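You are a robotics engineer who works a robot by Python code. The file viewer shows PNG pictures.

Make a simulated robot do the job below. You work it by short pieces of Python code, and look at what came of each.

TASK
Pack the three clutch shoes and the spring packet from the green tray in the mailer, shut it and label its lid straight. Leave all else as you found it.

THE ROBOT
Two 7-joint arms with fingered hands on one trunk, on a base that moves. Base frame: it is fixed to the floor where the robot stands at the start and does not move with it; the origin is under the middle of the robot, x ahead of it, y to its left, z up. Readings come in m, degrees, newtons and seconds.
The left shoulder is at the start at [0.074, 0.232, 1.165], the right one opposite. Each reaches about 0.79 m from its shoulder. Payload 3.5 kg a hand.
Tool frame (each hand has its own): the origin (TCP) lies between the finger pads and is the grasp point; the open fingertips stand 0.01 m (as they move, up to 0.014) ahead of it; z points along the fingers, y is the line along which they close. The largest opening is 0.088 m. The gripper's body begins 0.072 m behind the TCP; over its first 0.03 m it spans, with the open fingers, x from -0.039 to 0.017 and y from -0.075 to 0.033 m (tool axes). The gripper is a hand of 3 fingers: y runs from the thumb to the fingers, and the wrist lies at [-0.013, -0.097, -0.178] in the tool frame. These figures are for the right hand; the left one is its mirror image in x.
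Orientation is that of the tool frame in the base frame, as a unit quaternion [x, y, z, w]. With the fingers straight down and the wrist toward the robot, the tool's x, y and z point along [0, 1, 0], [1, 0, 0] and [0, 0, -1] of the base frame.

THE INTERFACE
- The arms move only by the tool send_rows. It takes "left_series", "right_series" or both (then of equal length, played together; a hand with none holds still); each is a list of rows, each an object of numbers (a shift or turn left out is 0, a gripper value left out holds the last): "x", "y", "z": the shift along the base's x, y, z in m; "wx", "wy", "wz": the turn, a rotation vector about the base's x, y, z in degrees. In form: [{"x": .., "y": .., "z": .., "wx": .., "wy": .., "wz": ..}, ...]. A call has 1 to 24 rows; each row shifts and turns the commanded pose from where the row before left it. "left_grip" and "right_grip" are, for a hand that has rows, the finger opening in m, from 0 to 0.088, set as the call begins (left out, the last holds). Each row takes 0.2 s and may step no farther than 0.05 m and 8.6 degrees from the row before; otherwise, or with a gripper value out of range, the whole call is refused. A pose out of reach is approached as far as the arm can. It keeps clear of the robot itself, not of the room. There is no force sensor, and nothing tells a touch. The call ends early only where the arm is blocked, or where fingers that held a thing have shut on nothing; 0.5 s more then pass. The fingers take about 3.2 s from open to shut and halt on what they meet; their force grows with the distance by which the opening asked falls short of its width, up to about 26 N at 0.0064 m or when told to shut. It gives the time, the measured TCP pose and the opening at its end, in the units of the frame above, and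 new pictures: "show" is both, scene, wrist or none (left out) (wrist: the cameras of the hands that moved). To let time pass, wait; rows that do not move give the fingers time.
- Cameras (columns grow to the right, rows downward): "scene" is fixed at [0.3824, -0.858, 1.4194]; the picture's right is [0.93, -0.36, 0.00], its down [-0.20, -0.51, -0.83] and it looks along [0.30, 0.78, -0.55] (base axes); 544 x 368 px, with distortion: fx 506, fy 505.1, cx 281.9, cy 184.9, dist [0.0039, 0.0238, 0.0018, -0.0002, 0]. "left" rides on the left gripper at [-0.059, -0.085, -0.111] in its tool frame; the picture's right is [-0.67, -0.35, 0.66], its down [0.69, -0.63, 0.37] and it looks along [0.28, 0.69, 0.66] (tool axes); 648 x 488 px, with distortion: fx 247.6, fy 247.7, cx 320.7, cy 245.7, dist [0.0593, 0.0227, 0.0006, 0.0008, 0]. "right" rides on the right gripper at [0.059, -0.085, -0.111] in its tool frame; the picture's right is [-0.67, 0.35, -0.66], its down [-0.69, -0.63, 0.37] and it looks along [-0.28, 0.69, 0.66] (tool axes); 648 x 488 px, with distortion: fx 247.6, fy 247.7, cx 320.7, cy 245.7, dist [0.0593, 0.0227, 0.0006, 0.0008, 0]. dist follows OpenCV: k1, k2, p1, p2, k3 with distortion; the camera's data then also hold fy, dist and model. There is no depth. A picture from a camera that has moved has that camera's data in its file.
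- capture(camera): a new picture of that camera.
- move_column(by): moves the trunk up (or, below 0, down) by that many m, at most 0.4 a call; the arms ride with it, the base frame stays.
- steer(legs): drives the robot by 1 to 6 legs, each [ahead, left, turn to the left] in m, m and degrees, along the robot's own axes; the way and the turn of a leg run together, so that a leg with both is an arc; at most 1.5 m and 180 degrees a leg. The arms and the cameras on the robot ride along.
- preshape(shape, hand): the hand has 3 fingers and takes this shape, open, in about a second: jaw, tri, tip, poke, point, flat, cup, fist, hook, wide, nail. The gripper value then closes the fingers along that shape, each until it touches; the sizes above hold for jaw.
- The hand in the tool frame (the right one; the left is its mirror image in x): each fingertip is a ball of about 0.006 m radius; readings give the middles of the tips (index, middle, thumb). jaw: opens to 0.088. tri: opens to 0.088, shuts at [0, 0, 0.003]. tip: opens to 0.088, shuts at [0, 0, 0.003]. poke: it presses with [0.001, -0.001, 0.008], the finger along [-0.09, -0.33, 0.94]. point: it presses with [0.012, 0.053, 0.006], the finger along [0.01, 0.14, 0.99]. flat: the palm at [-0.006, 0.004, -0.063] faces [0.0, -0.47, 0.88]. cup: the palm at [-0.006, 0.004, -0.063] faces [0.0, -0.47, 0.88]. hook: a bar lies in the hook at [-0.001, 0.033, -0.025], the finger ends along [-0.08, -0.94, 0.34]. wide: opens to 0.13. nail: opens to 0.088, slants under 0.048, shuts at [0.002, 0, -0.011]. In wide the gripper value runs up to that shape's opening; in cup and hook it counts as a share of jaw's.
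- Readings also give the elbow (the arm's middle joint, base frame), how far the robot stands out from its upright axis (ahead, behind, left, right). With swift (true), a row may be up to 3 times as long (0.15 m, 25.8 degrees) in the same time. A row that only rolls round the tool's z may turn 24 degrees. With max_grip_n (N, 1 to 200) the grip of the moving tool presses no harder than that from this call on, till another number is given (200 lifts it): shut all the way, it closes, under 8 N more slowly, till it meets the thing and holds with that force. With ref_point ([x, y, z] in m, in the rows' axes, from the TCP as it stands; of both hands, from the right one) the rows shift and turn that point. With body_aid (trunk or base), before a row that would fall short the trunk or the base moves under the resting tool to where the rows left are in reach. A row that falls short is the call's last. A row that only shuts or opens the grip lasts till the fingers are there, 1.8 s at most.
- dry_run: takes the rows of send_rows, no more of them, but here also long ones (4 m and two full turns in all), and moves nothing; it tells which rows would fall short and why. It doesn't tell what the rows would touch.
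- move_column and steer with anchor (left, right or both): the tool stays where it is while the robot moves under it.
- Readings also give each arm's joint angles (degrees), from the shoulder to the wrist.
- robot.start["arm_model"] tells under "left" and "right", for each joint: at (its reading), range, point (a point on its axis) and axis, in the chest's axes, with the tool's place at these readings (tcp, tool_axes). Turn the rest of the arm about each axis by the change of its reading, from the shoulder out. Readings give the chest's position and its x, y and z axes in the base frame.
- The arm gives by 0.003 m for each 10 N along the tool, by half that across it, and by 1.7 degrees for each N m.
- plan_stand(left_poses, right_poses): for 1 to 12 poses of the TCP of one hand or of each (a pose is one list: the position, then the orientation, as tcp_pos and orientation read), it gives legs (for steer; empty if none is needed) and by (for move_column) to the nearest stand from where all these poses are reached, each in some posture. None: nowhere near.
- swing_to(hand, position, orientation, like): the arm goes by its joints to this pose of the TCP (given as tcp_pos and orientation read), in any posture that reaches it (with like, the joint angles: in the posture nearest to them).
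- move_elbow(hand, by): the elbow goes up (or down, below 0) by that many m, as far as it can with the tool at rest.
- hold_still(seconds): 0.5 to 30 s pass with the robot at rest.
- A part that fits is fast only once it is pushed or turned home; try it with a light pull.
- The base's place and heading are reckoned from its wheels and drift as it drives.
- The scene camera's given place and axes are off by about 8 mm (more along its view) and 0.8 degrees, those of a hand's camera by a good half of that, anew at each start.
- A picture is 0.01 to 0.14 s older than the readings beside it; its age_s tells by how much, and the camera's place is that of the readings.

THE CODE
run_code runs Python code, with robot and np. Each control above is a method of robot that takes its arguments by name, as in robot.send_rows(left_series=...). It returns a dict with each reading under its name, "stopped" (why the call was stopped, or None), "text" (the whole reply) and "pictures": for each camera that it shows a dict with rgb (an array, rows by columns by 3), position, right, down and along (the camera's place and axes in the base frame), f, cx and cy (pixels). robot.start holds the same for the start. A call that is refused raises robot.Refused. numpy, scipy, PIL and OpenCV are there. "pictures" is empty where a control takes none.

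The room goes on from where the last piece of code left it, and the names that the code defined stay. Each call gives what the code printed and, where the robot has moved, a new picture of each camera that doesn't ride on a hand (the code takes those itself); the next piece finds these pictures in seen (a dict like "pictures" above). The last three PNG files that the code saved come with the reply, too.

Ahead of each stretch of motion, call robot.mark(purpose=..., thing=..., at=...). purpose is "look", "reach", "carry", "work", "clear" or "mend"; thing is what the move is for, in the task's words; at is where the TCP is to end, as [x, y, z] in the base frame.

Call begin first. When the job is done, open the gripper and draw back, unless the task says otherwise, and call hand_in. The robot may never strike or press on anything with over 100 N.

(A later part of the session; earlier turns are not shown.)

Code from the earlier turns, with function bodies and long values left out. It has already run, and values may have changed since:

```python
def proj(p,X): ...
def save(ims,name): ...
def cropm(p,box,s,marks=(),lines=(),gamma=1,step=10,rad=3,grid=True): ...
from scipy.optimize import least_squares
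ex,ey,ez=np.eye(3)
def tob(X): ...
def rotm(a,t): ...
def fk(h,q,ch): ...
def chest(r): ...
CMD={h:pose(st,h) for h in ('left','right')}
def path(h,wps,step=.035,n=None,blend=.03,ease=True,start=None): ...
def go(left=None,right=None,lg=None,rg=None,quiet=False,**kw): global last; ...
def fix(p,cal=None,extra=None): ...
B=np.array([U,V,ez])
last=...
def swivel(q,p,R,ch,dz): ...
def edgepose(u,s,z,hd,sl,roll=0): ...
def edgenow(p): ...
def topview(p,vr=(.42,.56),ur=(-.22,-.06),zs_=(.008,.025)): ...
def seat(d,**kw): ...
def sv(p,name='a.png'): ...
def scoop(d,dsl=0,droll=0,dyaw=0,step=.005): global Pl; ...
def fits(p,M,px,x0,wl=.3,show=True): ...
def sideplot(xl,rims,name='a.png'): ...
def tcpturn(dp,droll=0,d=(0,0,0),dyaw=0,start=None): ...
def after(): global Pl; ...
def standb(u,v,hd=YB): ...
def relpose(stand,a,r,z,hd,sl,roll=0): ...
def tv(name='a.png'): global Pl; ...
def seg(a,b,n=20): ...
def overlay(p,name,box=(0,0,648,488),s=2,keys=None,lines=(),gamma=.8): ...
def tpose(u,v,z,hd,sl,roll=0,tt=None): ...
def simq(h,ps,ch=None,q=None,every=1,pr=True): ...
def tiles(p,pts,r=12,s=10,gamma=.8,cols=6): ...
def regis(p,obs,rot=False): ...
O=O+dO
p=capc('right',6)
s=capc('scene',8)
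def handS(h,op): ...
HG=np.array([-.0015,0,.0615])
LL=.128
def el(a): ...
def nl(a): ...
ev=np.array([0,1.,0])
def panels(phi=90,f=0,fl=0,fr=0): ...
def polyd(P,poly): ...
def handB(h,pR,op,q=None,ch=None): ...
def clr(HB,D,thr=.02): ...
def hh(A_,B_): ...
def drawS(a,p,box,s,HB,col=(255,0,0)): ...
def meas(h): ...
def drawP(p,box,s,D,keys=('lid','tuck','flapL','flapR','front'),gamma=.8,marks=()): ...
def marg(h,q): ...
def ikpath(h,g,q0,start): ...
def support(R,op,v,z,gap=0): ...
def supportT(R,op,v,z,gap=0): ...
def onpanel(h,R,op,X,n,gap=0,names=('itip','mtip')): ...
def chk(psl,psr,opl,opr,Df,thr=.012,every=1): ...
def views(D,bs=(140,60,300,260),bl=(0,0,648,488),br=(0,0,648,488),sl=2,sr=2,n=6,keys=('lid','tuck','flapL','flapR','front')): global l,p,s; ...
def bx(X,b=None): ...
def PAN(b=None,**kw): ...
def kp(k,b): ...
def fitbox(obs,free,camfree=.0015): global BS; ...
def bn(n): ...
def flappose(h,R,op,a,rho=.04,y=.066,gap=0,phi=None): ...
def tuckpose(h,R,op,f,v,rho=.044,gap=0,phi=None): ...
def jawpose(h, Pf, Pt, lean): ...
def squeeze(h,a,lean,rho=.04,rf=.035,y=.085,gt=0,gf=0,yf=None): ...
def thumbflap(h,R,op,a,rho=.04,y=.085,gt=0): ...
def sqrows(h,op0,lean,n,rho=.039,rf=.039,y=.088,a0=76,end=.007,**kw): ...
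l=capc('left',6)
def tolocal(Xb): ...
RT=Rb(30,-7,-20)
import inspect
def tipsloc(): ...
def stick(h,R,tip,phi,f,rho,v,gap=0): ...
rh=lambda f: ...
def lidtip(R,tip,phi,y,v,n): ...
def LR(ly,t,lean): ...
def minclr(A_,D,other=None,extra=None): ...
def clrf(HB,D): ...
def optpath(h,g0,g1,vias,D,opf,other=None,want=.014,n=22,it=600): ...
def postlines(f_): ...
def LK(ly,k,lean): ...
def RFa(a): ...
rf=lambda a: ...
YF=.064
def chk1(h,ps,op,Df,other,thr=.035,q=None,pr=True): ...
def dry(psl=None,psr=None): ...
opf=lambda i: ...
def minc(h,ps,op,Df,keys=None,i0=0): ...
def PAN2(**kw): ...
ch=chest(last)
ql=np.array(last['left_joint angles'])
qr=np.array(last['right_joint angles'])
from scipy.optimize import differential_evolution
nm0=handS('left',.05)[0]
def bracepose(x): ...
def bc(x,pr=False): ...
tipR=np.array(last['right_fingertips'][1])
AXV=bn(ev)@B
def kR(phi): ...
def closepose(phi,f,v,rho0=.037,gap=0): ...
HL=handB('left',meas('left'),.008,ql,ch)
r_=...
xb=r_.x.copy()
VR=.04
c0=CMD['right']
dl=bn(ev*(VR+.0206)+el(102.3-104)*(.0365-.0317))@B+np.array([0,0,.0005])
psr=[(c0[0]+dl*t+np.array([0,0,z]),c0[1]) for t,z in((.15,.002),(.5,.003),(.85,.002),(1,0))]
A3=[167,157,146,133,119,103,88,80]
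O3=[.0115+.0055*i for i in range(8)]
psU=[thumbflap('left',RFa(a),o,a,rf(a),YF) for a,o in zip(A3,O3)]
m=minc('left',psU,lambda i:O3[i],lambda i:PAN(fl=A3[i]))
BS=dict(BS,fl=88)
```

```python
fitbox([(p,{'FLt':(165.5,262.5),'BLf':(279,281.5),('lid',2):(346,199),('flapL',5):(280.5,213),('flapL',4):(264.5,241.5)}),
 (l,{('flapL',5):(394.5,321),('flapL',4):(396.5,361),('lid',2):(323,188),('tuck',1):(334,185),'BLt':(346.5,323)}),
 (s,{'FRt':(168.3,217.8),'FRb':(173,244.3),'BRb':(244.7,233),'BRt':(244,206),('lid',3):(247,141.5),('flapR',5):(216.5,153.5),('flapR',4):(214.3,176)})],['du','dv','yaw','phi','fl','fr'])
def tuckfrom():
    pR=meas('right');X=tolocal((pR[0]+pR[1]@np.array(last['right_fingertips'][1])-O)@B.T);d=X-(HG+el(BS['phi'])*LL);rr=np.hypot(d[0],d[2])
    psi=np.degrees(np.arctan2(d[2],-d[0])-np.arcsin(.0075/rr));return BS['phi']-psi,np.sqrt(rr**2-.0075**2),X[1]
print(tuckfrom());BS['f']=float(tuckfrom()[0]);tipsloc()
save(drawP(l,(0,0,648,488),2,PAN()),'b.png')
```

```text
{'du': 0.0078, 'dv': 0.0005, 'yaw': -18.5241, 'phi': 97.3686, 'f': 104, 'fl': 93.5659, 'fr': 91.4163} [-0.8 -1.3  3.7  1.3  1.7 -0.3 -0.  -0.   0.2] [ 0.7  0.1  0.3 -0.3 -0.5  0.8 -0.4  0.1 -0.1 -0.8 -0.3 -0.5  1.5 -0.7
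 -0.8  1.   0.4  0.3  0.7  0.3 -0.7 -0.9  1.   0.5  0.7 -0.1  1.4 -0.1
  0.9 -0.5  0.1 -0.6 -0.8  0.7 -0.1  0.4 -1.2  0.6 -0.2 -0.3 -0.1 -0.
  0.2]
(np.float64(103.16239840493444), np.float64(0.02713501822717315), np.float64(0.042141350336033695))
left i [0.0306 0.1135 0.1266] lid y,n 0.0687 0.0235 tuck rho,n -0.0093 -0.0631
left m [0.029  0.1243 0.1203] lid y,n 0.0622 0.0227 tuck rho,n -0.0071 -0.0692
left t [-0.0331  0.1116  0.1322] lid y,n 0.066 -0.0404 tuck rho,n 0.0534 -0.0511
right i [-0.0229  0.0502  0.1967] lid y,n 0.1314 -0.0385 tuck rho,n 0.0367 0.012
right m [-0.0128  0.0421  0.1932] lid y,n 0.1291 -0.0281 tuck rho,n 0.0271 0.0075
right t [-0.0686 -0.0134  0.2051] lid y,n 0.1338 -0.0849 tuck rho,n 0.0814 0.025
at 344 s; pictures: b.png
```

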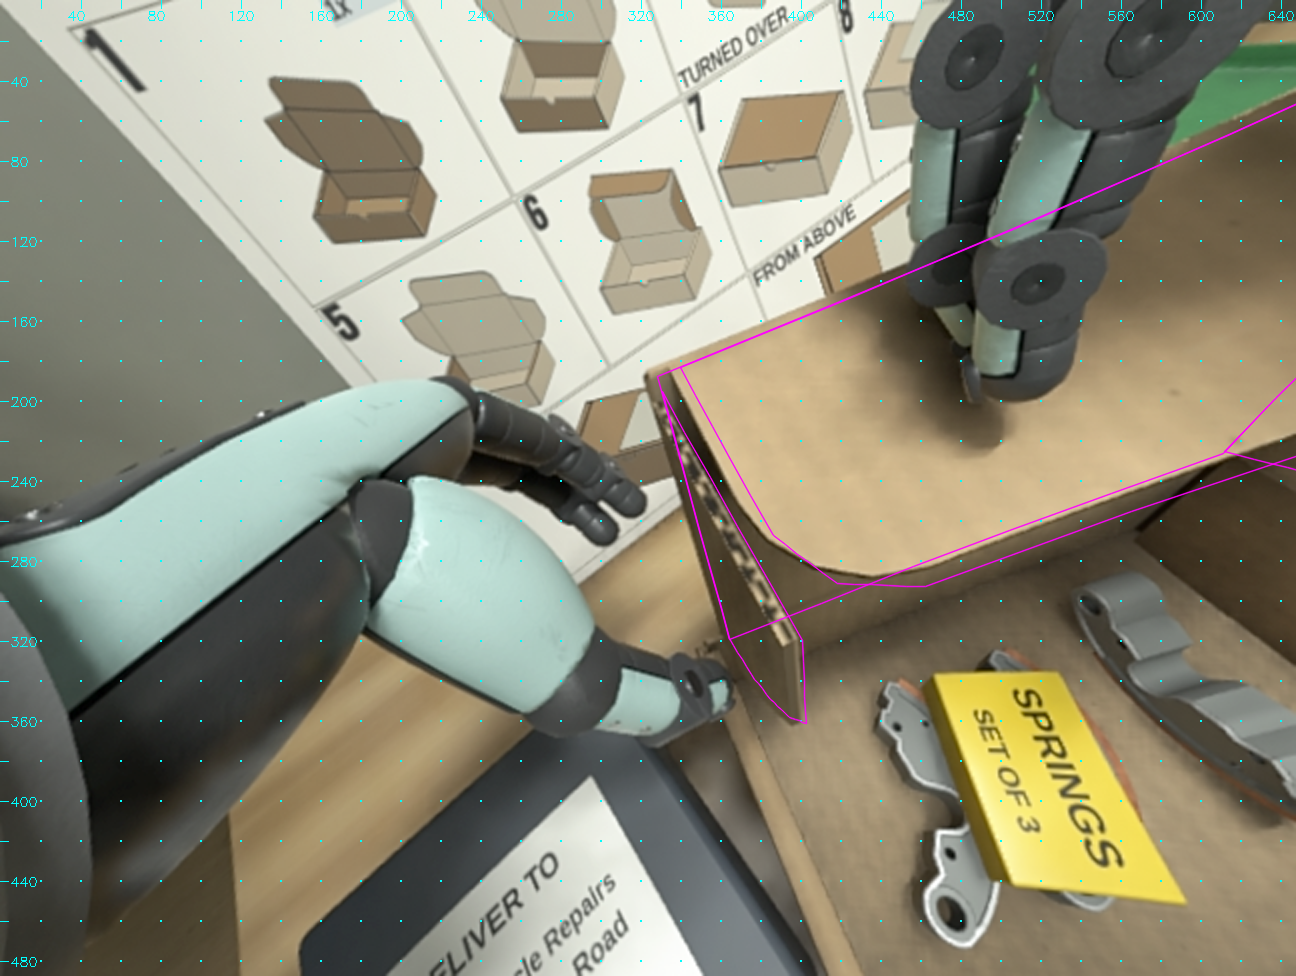

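```python
BS['phi']=97.8;f0,rho0,VR=tuckfrom();BS['f']=float(f0);PH0=97.8
tipR=np.array(last['right_fingertips'][1]);AXV=bn(ev)@B;RC0=CMD['right'][1]
def kR(phi): return -np.interp(phi,[10,26,PH0],[60,57,0])
def closepose0(phi,f,gap=0):
    k=kR(phi);R=rotm(AXV,np.radians(k))@RC0;roll=np.radians((PH0-f0)-(phi-f)+k)
    return stick('right',R,tipR,phi,f,rho0-.006*roll,VR,gap-.0028)
D0=CMD['right'][0]-closepose0(PH0,f0)[0];print(f0,rho0,(D0@B.T*1000).round(1))
def closepose(phi,f,gap=0): g=closepose0(phi,f,gap);return g[0]+D0,g[1]
gB=bracepose(xb);eu=bn([1,0,0])@B;evb=bn(ev)@B
gB1=(gB[0]+eu*.011+evb*.006+np.array([0,0,.012]),gB[1]);gB2=(gB[0]-eu*.002,gB[1])
psl=path('left',[gB1,gB2],n=8,blend=.012)
Ph=[97,95,92,89,86,84,83,82.5];psr=[closepose(ph,f0) for ph in Ph]
opf=lambda i:min(xb[0],.0527+.0055*(i+1))
chk1('left',psl,opf,lambda i:PAN2(phi=Ph[i]),lambda i:handB('right',psr[i],.0665),thr=.04);dry(psl,psr)
```

```text
103.13917131796744 0.02813301628255242 [ 0.8 -0.5  0.3]
0 [ 41 110 126] d 516 {'lid': (21, 'itip'), 'tuck': (28, 't2'), 'flapL': (10, 'ttip'), 'post': (38, 'arm')} hh 61 
1 [ 37 108 119] d 527 {'lid': (21, 'itip'), 'tuck': (29, 't2'), 'flapL': (11, 'ttip'), 'post': (39, 'arm')} hh 56 
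2 [ 34 107 112] d 538 {'lid': (21, 'itip'), 'tuck': (29, 't2'), 'flapL': (12, 'ttip'), 'sideL': (38, 'mtip'), 'back': (39, 'mtip'), 'outL': (38, 'mtip')} hh 49 
3 [ 30 106 104] d 550 {'lid': (21, 'itip'), 'tuck': (29, 't2'), 'flapL': (14, 'ttip'), 'sideL': (30, 'mtip'), 'back': (31, 'mtip'), 'outL': (30, 'mtip'), 'disp': (38, 'ttip')} hh 43 
4 [ 26 105  97] d 561 {'lid': (20, 'itip'), 'tuck': (29, 'te'), 'flapL': (16, 'ttip'), 'sideL': (23, 'mtip'), 'back': (24, 'mtip'), 'outL': (24, 'mtip'), 'disp': (32, 'ttip')} hh 38 
5 [ 22 104  90] d 573 {'lid': (16, 'itip'), 'tuck': (29, 'te'), 'flapL': (17, 't2'), 'sideL': (18, 'mtip'), 'back': (18, 'itip'), 'outL': (21, 'mtip'), 'disp': (28, 'ttip')} hh 34 
6 [ 14 102  80] d 576 {'lid': (6, 'itip'), 'tuck': (28, 'p1'), 'flapL': (12, 'te'), 'sideL': (14, 'mtip'), 'back': (6, 'itip'), 'outL': (19, 'mtip'), 'disp': (19, 'ttip')} hh 29 
7 [  5 101  72] d 569 {'lid': (2, 'i0'), 'tuck': (24, 'p1'), 'flapL': (9, 'p0'), 'sideL': (13, 'm0'), 'back': (-2, 'itip'), 'outL': (19, 'm0'), 'disp': (12, 'ttip')} hh 25 
[  72.   21.  -25.   42.  103. -110.   27.] elbow [-0.228  0.264  0.238]
every row is in reach
max step 0.013 5.3
max step 0.007 2.4
at 344 s; pictures: scene
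```

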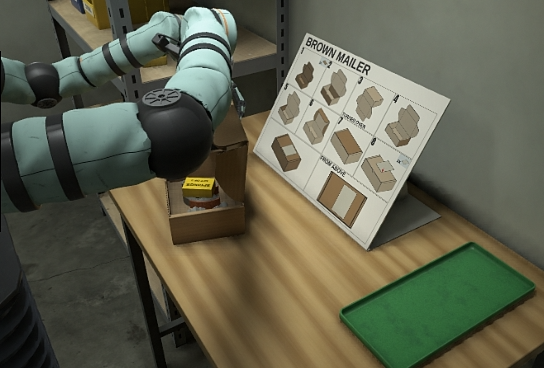

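```python
robot.mark(purpose='reach',thing="mailer (brace its back wall)",at=gB2[0].round(4).tolist())
go(psl,psr,lg=float(xb[0]))
BS=dict(BS,phi=82.5);print(tuckfrom())
def st(): tipsloc();print(last['right_fingertips'],last['left_fingertips'],[(rotm(ez,-np.radians(BS['yaw']))@((meas(h)[0]-CMD[h][0])@B.T)*1000).round(1) for h in('right','left')])
views(PAN());st()
```

```text
t 346.1 stopped None
left [0.5651 0.0719 0.8771] box [  5.8 102.2  72.8] err mm [0.3 0.9 0.4] deg [ 0.1 -0.1  0.1] open 0.0872 q [71.3, 20.9, -23.8, 43.7, 102.2, -111.4, 28.0] elbow [0.3028, 0.1839, 1.0373]
right [ 0.5116 -0.0018  0.9934] box [-61.3  40.7 189.1] err mm [-2.3  0.3  1.9] deg [ 0.4 -0.1  0.3] open 0.0682 q [95.1, 42.4, -74.8, 98.8, 87.2, -63.5, 72.8] elbow [0.4263, -0.3886, 1.1765]
(np.float64(104.62502514215849), np.float64(0.027877696141441744), np.float64(0.040903457590022466))
left i [0.0047 0.0722 0.0537] lid y,n -0.0085 0.0051 tuck rho,n 0.026 -0.1341
left m [0.0082 0.085  0.047 ] lid y,n -0.0157 0.0077 tuck rho,n 0.0251 -0.1417
left t [-0.0762  0.115   0.092 ] lid y,n 0.04 -0.0701 tuck rho,n 0.0882 -0.0697
right i [-0.058   0.0502  0.1868] lid y,n 0.1317 -0.0396 tuck rho,n 0.0378 0.0126
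right m [-0.0469  0.0409  0.1849] lid y,n 0.1282 -0.0289 tuck rho,n 0.0281 0.0068
right t [-0.1043 -0.0136  0.1854] lid y,n 0.1363 -0.0857 tuck rho,n 0.0816 0.0276
[[0.0051, 0.0391, 0.0043], [-0.0095, 0.0389, 0.0035], [0.0008, -0.0396, 0.0029]] [[-0.0046, 0.0491, 0.002], [0.0103, 0.0497, 0.0024], [-0.0002, -0.05, 0.0007]] [array([-2.3,  0. ,  1.9]), array([0.2, 0.9, 0.4])]
at 346 s; pictures: scene, a.png, b.png, c.png
```

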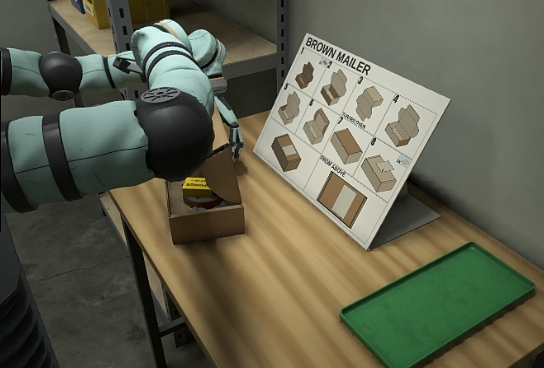

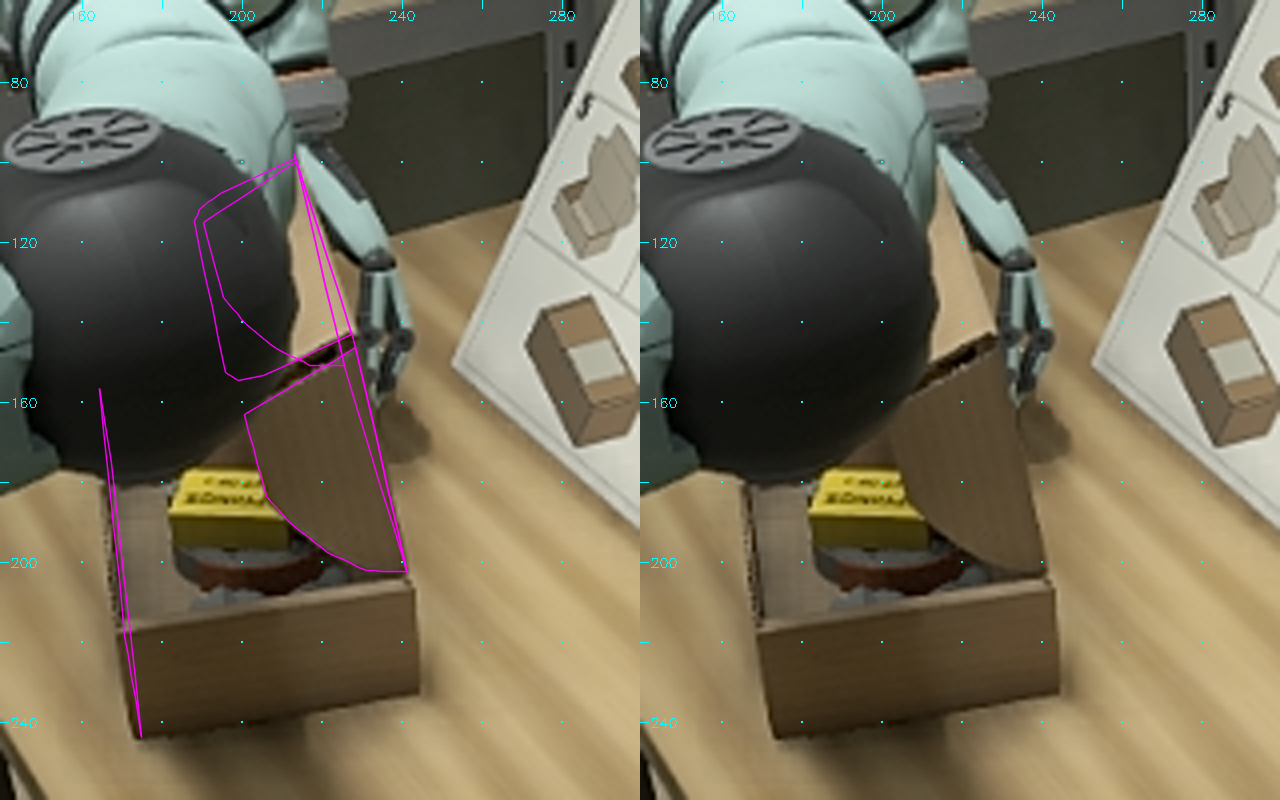

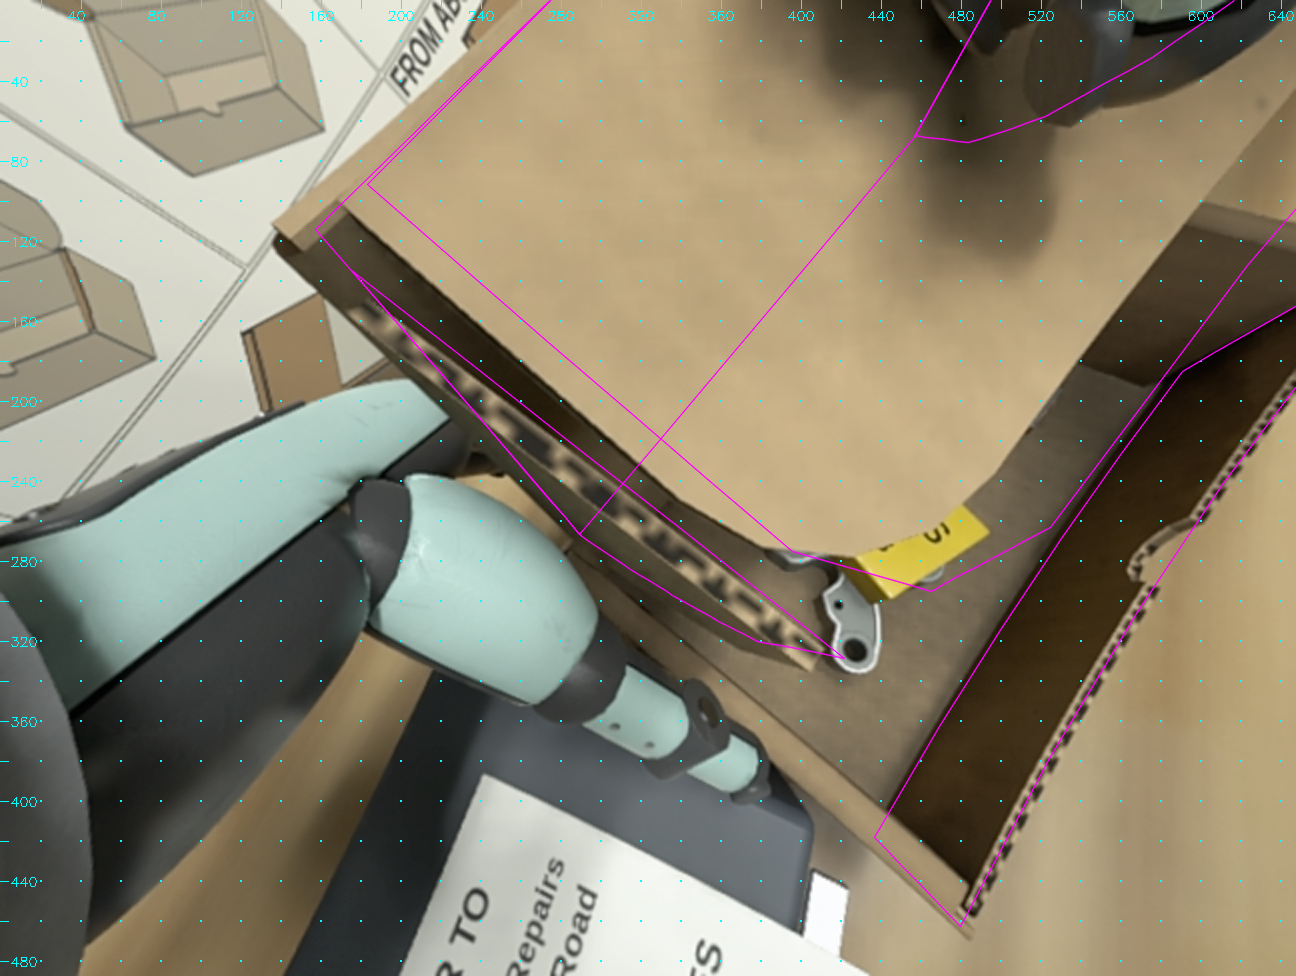

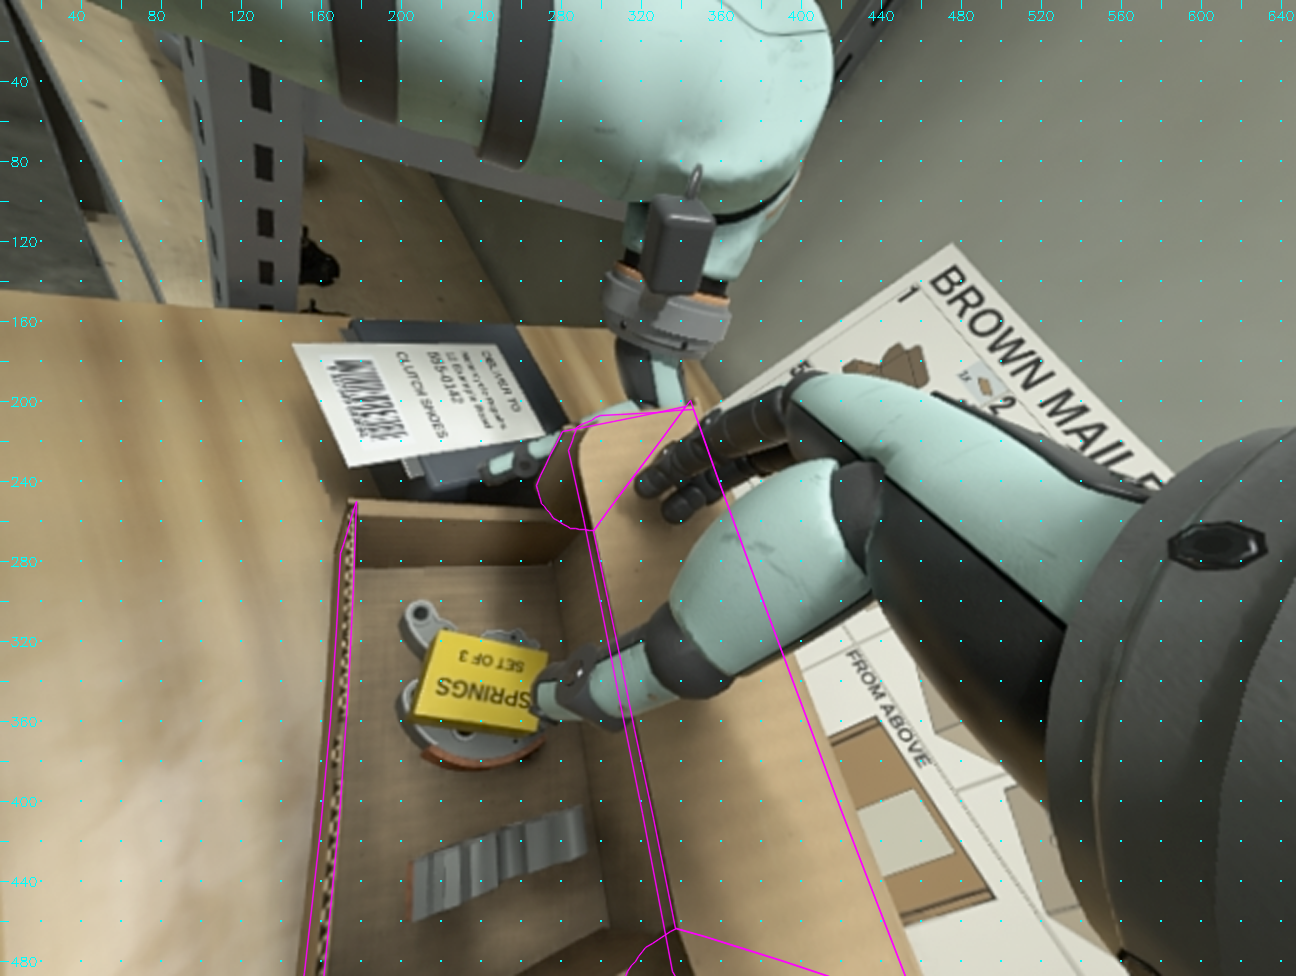

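```python
save([cropm(l,(120,80,540,360),3,step=10,gamma=.7)],'b.png');save([cropm(p,(150,170,380,300),5,step=10,gamma=.7)],'c.png');save([cropm(l,(400,160,648,488),3,step=10,gamma=.7)],'a.png')
```

```text
at 346 s; pictures: b.png, c.png, a.png
```

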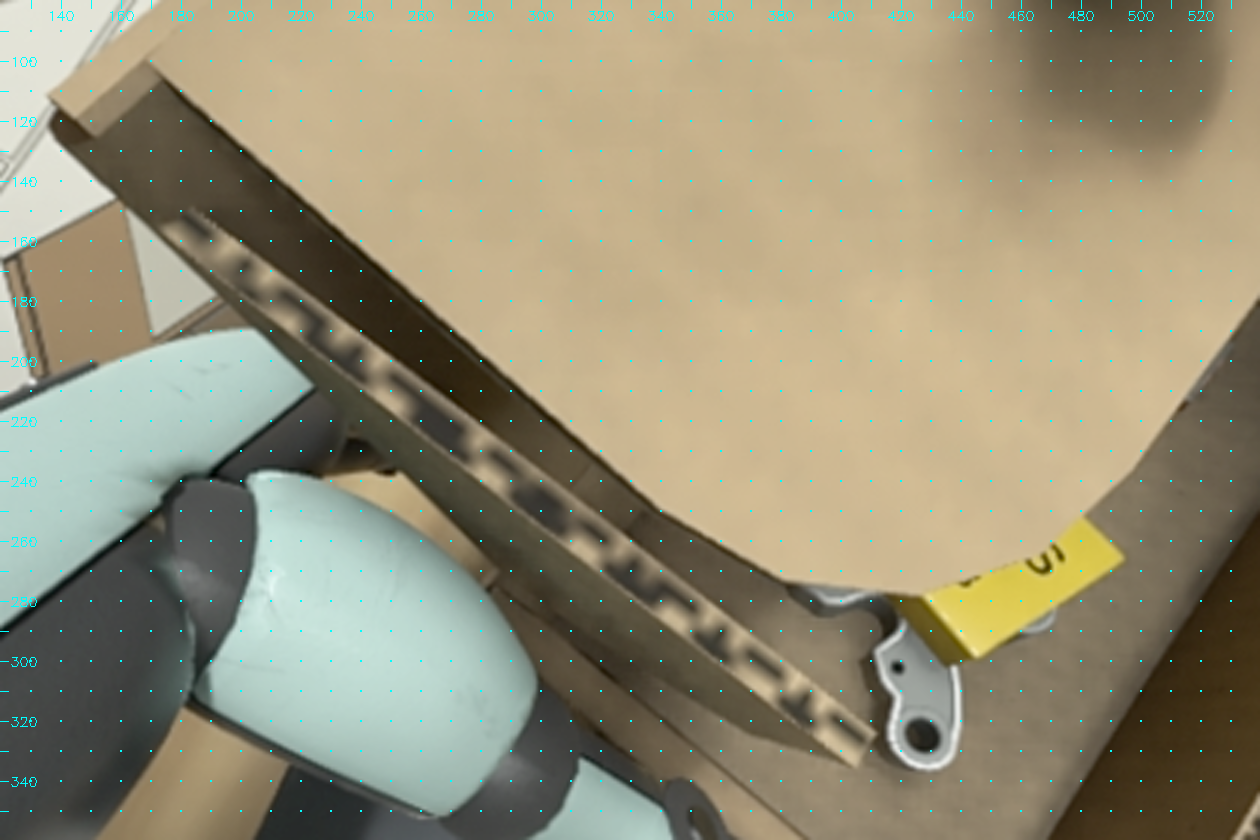

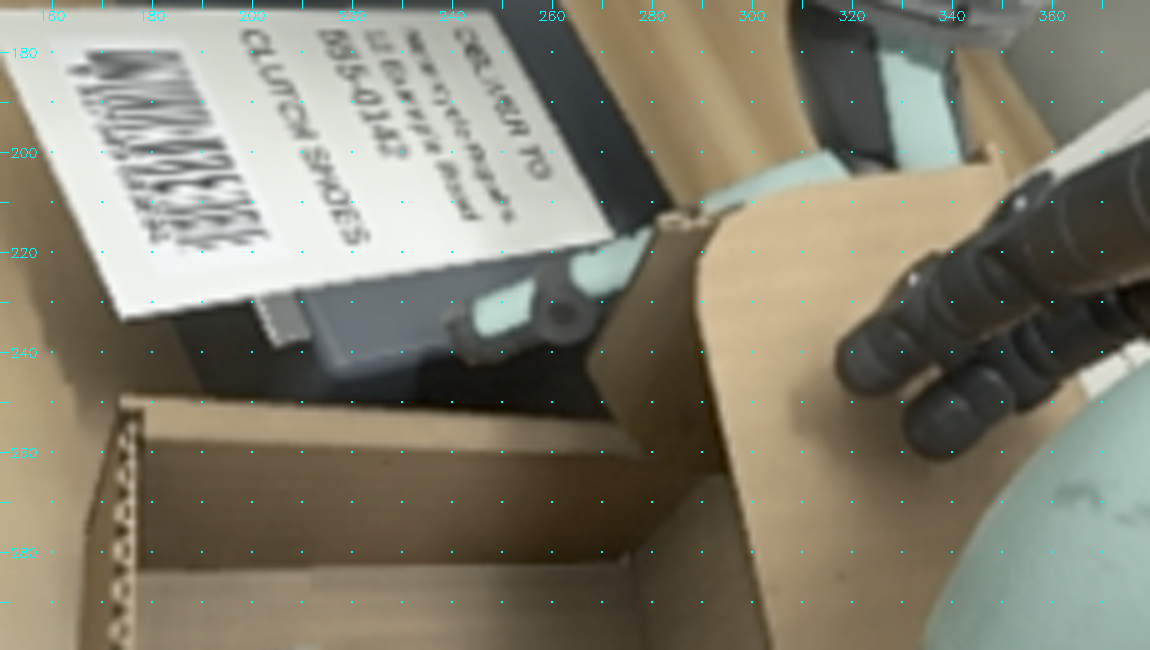

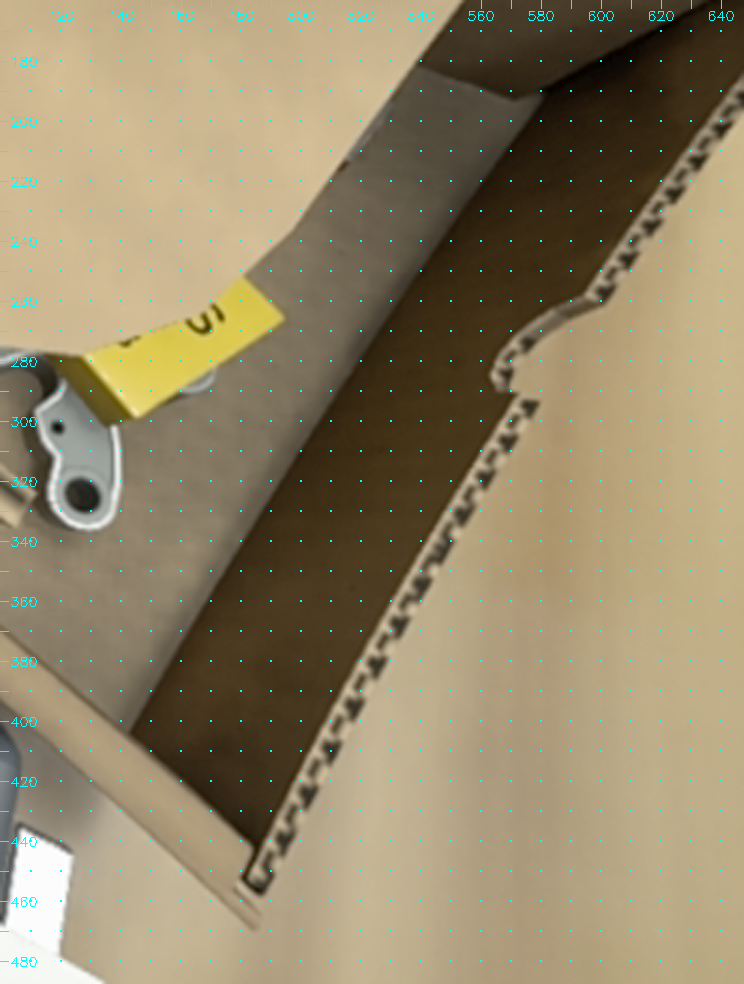

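```python
fl_,fp_=fix(l),fix(p)
def tk(phi,f,v,rho,n=.0012): return bx(HG+el(phi)*LL+el(phi-f)*rho+nl(phi-f)*n+ev*v)
def rs(x):
    phi,f,TL,r,w=x[:5];dl,dp=x[5:8],x[8:11];b=dict(BS,phi=phi,f=f,fl=x[11])
    V=[tk(phi,f,w-r+r*np.cos(t),TL-r+r*np.sin(t)) for t in np.radians([0,22.5,45,67.5,90])]
    PL=np.array(V+[tk(phi,f,w,0),tk(phi,f,.097,0),kp(('flapL',5),b),kp('FLt',b)])+dl
    oL=[(341,249),(382,272.5),(427,278),(467,265),(497,237),(175,105),(143,118),(408,330),(486,470)]
    PP=np.array([V[0],V[2],V[4],tk(phi,f,w,0),tk(phi,f,.097,0),kp(('flapL',5),b),kp('FLt',b)])+dp
    oP=[(314,205.3),(294,212.5),(289.3,231),(347,202.3),(346,199),(281,212.5),(173.5,248.5)]
    return np.r_[(proj(fl_,PL@B+O)-oL).ravel()/2,(proj(fp_,PP@B+O)-oP).ravel(),dl/.002,dp/.002,(phi-82.5)/.5]
r_=least_squares(rs,[82.5,104,.056,.02,.092,0,0,0,0,0,0,93],x_scale=[1,1,.001,.001,.001]+[.001]*6+[1]);print(r_.x.round(4),r_.fun.round(1));print(np.sqrt(np.diag(np.linalg.inv(r_.jac.T@r_.jac))).round(4))
```

```text
[ 8.346630e+01  1.072744e+02  5.540000e-02  2.170000e-02  9.240000e-02
  0.000000e+00  1.700000e-03 -2.000000e-03 -1.200000e-03  4.000000e-04
  1.200000e-03  9.326720e+01] [-0.7 -0.2 -0.2  0.1 -0.3 -0.1  0.1 -0.3  0.5 -0.4 -1.9 -2.   2.2  1.8
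  1.3  1.1 -1.9 -0.1 -3.3  0.4  0.1  1.1  0.5 -0.8  0.9 -0.3  0.4 -1.1
  0.8  0.6  0.8  0.2  0.   0.8 -1.  -0.6  0.2  0.6  1.9]
[3.051e-01 6.658e-01 5.000e-04 4.000e-04 3.000e-04 5.000e-04 3.000e-04
 3.000e-04 8.000e-04 7.000e-04 1.000e-03 5.008e-01]
at 346 s; pictures: none, as the robot has not moved
```

```python
TKL=.0555
exec(inspect.getsource(panels).replace("(.092,.042),(.087,.053),(.076,TKL),(-.076,TKL),(-.087,.053),(-.092,.042)","(.092,.034),(.0858,.0492),(.0705,TKL),(-.0705,TKL),(-.0858,.0492),(-.092,.034)"))
Ph=[79,72,64,57,52];psr=[closepose(ph,f0) for ph in Ph]
HL=handB('left',meas('left'),.087,np.array(last['left_joint angles']),chest(last))
chk1('right',psr,.0665,lambda i:PAN2(phi=Ph[i]),HL,thr=.02);dry(None,psr)
robot.mark(purpose='work',thing="mailer's lid",at=psr[-1][0].round(4).tolist())
go(None,psr)
BS=dict(BS,phi=52.5,f=104);print(tuckfrom())
views(PAN());st()
```

```text
0 [-66  42 183] d 417 {'lid': (13, 'm1'), 'tuck': (-3, 'mtip')} hh 25 
1 [-79  47 173] d 396 {'lid': (13, 'm1'), 'tuck': (-3, 'mtip')} hh 28 
2 [-93  51 159] d 377 {'lid': (12, 'm1'), 'tuck': (-3, 'mtip')} hh 39 
3 [-104   55  146] d 364 {'lid': (11, 'm1'), 'tuck': (-3, 'mtip')} hh 52 
4 [-110   57  135] d 358 {'lid': (11, 'm1'), 'tuck': (-3, 'mtip')} hh 61 
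[ 89.  35. -82. 117.  52. -85. 102.] elbow [-0.214 -0.296  0.327]
every row is in reach
max step 0.02 6.4
t 347.5 stopped None
right [0.4587 0.0047 0.9409] box [-111.8   57.6  136.6] err mm [-1.6  0.2  1.3] deg [ 0.3  0.1 -0. ] open 0.0678 q [91.9, 35.2, -84.4, 117.0, 52.2, -84.6, 104.4] elbow [0.4258, -0.3602, 1.1442]
(np.float64(107.19554666113655), np.float64(0.025722610144670362), np.float64(0.04015965846192057))
left i [0.0047 0.0723 0.0537] lid y,n -0.01 0.0002 tuck rho,n 0.0332 -0.134
left m [0.0082 0.0852 0.0469] lid y,n -0.0175 -0.0011 tuck rho,n 0.0363 -0.1409
left t [-0.0765  0.1148  0.0917] lid y,n 0.0696 -0.0411 tuck rho,n 0.054 -0.0467
right i [-0.1118  0.05    0.1428] lid y,n 0.1317 -0.038 tuck rho,n 0.036 0.0128
right m [-0.1004  0.0402  0.1464] lid y,n 0.1276 -0.0268 tuck rho,n 0.0261 0.0061
right t [-0.154  -0.0135  0.1226] lid y,n 0.1413 -0.0838 tuck rho,n 0.0781 0.0332
[[0.0051, 0.0391, 0.0043], [-0.0103, 0.0391, 0.0028], [0.0008, -0.0396, 0.0029]] [[-0.0046, 0.0491, 0.002], [0.0103, 0.0497, 0.0024], [-0.0002, -0.05, 0.0007]] [array([-1.6, -0. ,  1.3]), array([0.1, 0.9, 0.2])]
at 348 s; pictures: scene, a.png, b.png, c.png
```

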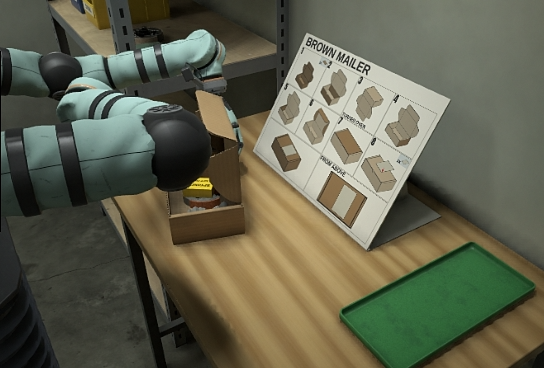

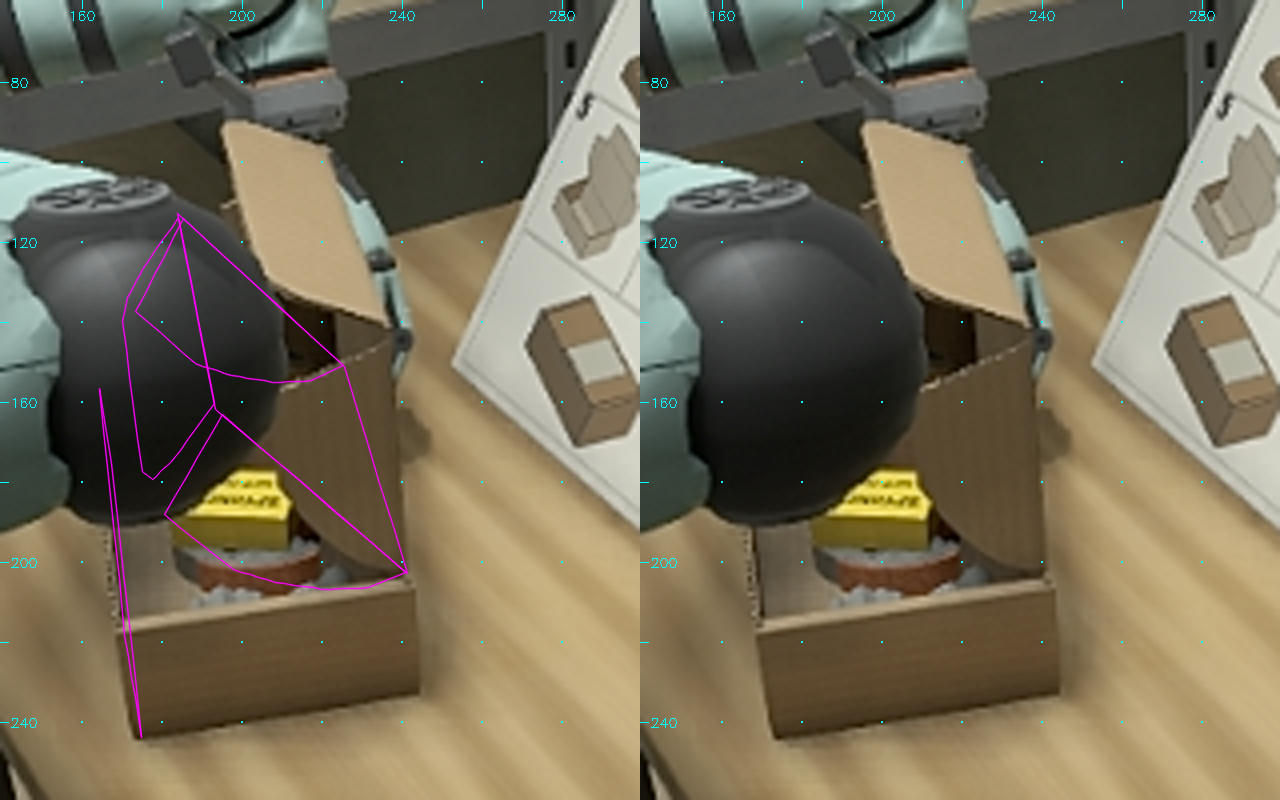

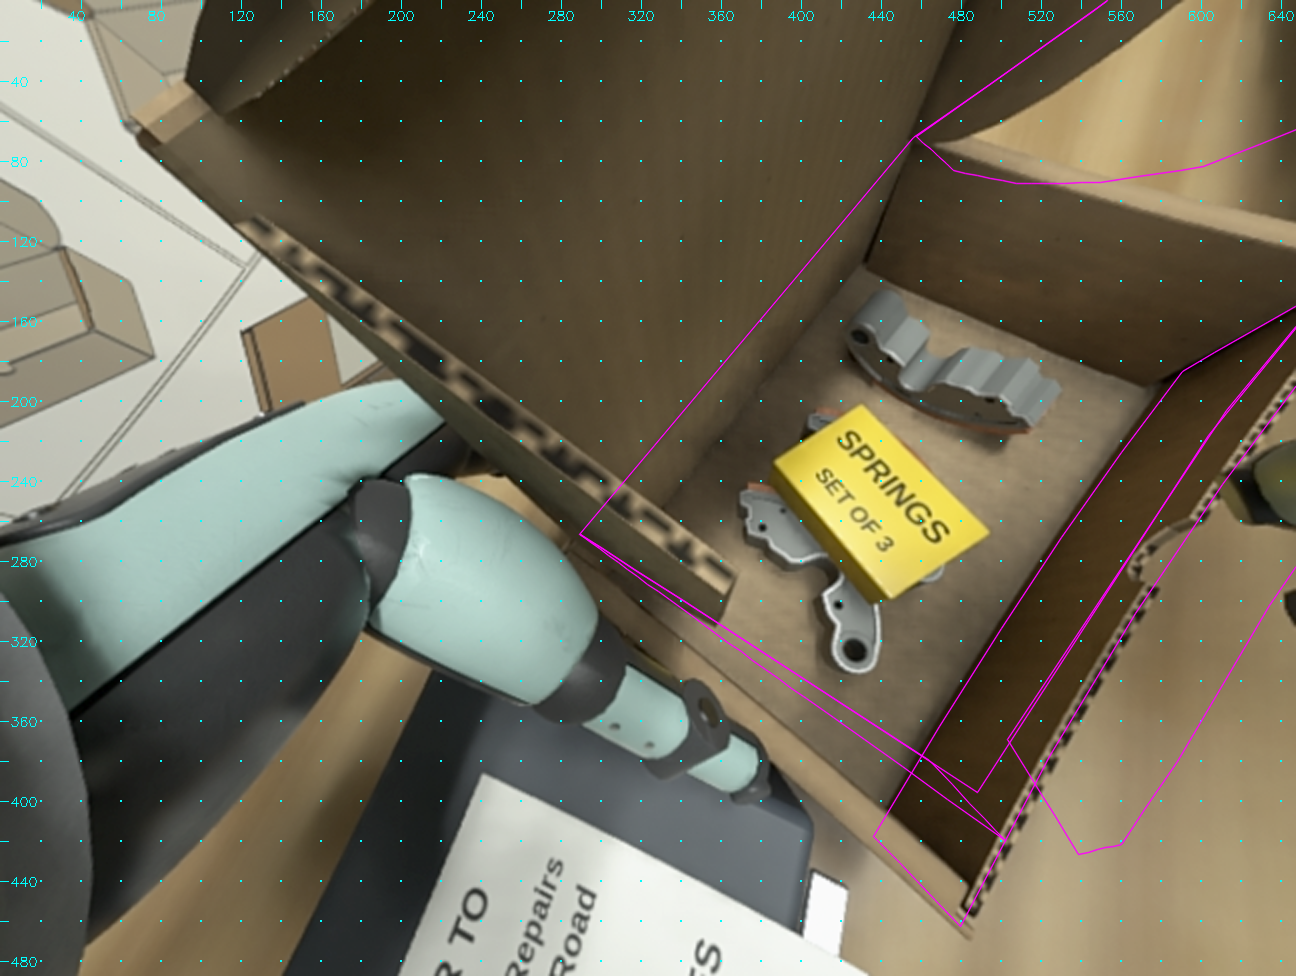

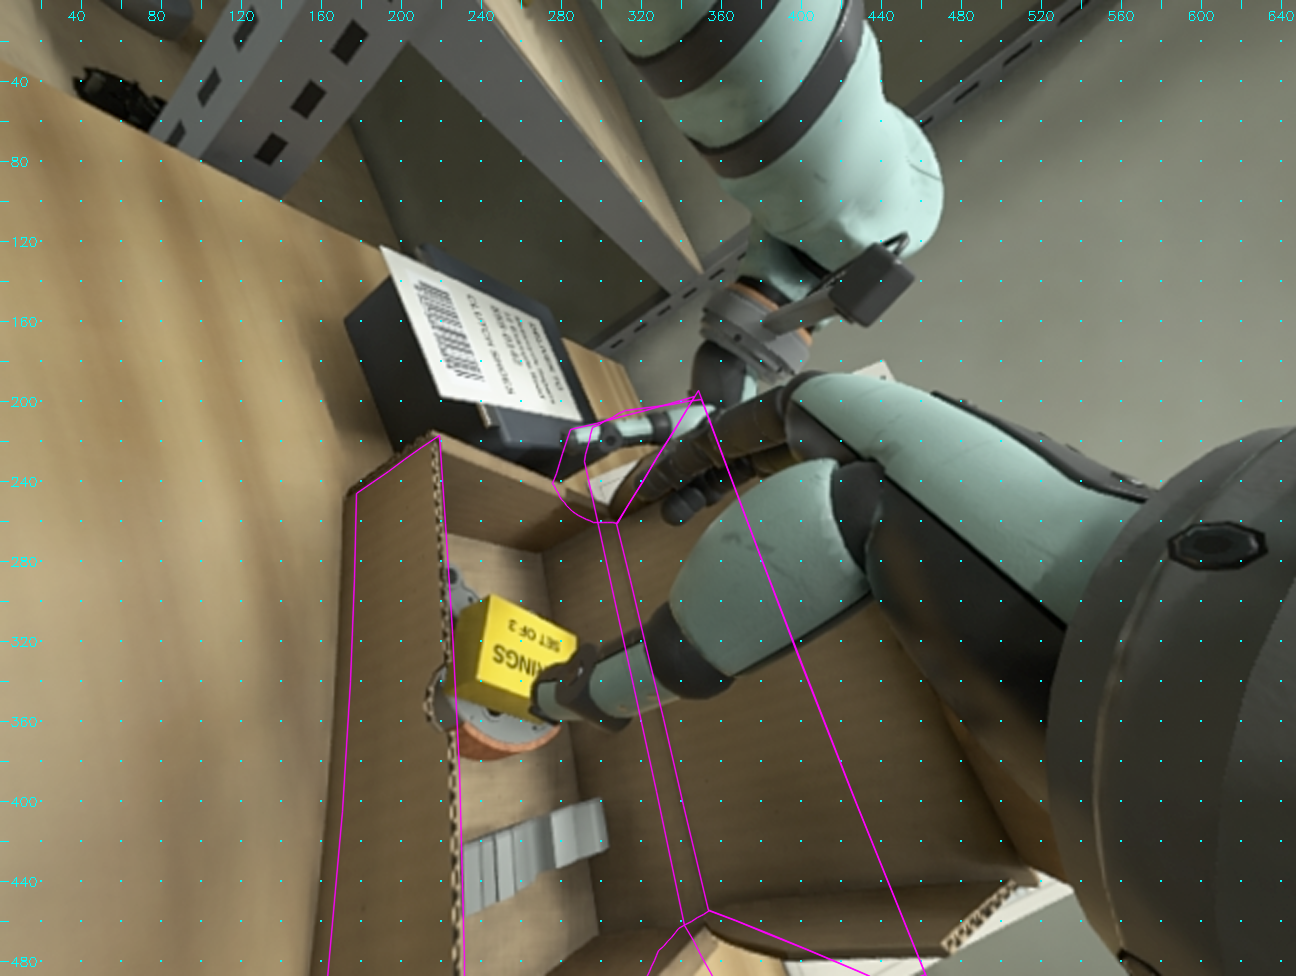

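```python
s0=robot.start['pictures']['scene']
save([cropm(s,(150,80,270,260),5,step=10,gamma=.7),cropm(dict(s0,cam='scene'),(150,60,290,260),4,step=10,gamma=.7)],'a.png')
save([cropm(l,(400,0,648,160),5,step=10,gamma=.55)],'b.png')
save([cropm(p,(260,190,400,300),6,step=10,gamma=.55),cropm(p,(300,420,540,488),3,step=10,gamma=.55)],'c.png')
HL=handB('left',meas('left'),.087,np.array(last['left_joint angles']),chest(last))
for ph in(90,85,80,75,70,65,60,55,50): print(ph,clr(HL,PAN(phi=ph,f=106),.04))
print({k:(tolocal(HL[1][HL[0].index(k)])*1000).round() for k in('ctip','pe','ptip','te','p2')},(tolocal(tob(fix(l)['position']))*1000).round())
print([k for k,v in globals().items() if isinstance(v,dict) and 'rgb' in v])
```

```text
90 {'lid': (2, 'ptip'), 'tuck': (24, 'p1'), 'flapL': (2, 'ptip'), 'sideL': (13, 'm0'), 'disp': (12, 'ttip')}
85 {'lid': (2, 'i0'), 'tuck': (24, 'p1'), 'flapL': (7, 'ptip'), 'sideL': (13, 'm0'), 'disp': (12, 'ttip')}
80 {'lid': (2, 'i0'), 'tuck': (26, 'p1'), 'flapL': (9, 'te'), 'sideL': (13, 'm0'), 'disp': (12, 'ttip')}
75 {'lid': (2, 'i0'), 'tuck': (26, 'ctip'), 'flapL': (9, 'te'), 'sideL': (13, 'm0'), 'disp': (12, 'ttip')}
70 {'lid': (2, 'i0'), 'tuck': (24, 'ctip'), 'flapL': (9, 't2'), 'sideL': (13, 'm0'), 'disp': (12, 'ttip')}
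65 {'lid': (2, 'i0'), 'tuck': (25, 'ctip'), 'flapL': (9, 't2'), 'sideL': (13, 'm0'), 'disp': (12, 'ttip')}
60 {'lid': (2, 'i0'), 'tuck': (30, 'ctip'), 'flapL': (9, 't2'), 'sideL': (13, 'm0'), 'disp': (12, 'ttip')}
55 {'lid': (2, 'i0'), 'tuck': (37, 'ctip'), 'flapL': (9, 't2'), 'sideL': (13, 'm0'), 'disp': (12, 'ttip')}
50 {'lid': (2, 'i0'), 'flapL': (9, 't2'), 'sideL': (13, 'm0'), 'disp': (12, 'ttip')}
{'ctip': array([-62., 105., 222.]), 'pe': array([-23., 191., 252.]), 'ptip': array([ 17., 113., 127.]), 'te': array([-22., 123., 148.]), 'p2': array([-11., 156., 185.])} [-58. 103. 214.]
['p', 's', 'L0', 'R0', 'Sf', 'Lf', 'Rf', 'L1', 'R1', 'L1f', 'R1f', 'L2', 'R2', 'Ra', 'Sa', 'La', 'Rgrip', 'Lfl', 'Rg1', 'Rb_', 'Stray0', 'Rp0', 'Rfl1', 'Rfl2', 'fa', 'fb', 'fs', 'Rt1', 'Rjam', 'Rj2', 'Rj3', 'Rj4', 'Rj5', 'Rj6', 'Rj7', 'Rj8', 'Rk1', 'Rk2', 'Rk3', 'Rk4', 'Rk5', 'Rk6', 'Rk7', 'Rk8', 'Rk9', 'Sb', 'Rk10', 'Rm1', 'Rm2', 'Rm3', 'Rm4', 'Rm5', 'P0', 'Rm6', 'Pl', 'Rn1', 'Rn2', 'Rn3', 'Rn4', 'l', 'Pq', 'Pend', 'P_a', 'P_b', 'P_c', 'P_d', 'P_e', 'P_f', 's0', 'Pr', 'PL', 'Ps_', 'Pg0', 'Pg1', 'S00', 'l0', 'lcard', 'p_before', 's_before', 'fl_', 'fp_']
at 348 s; pictures: a.png, b.png, c.png
```

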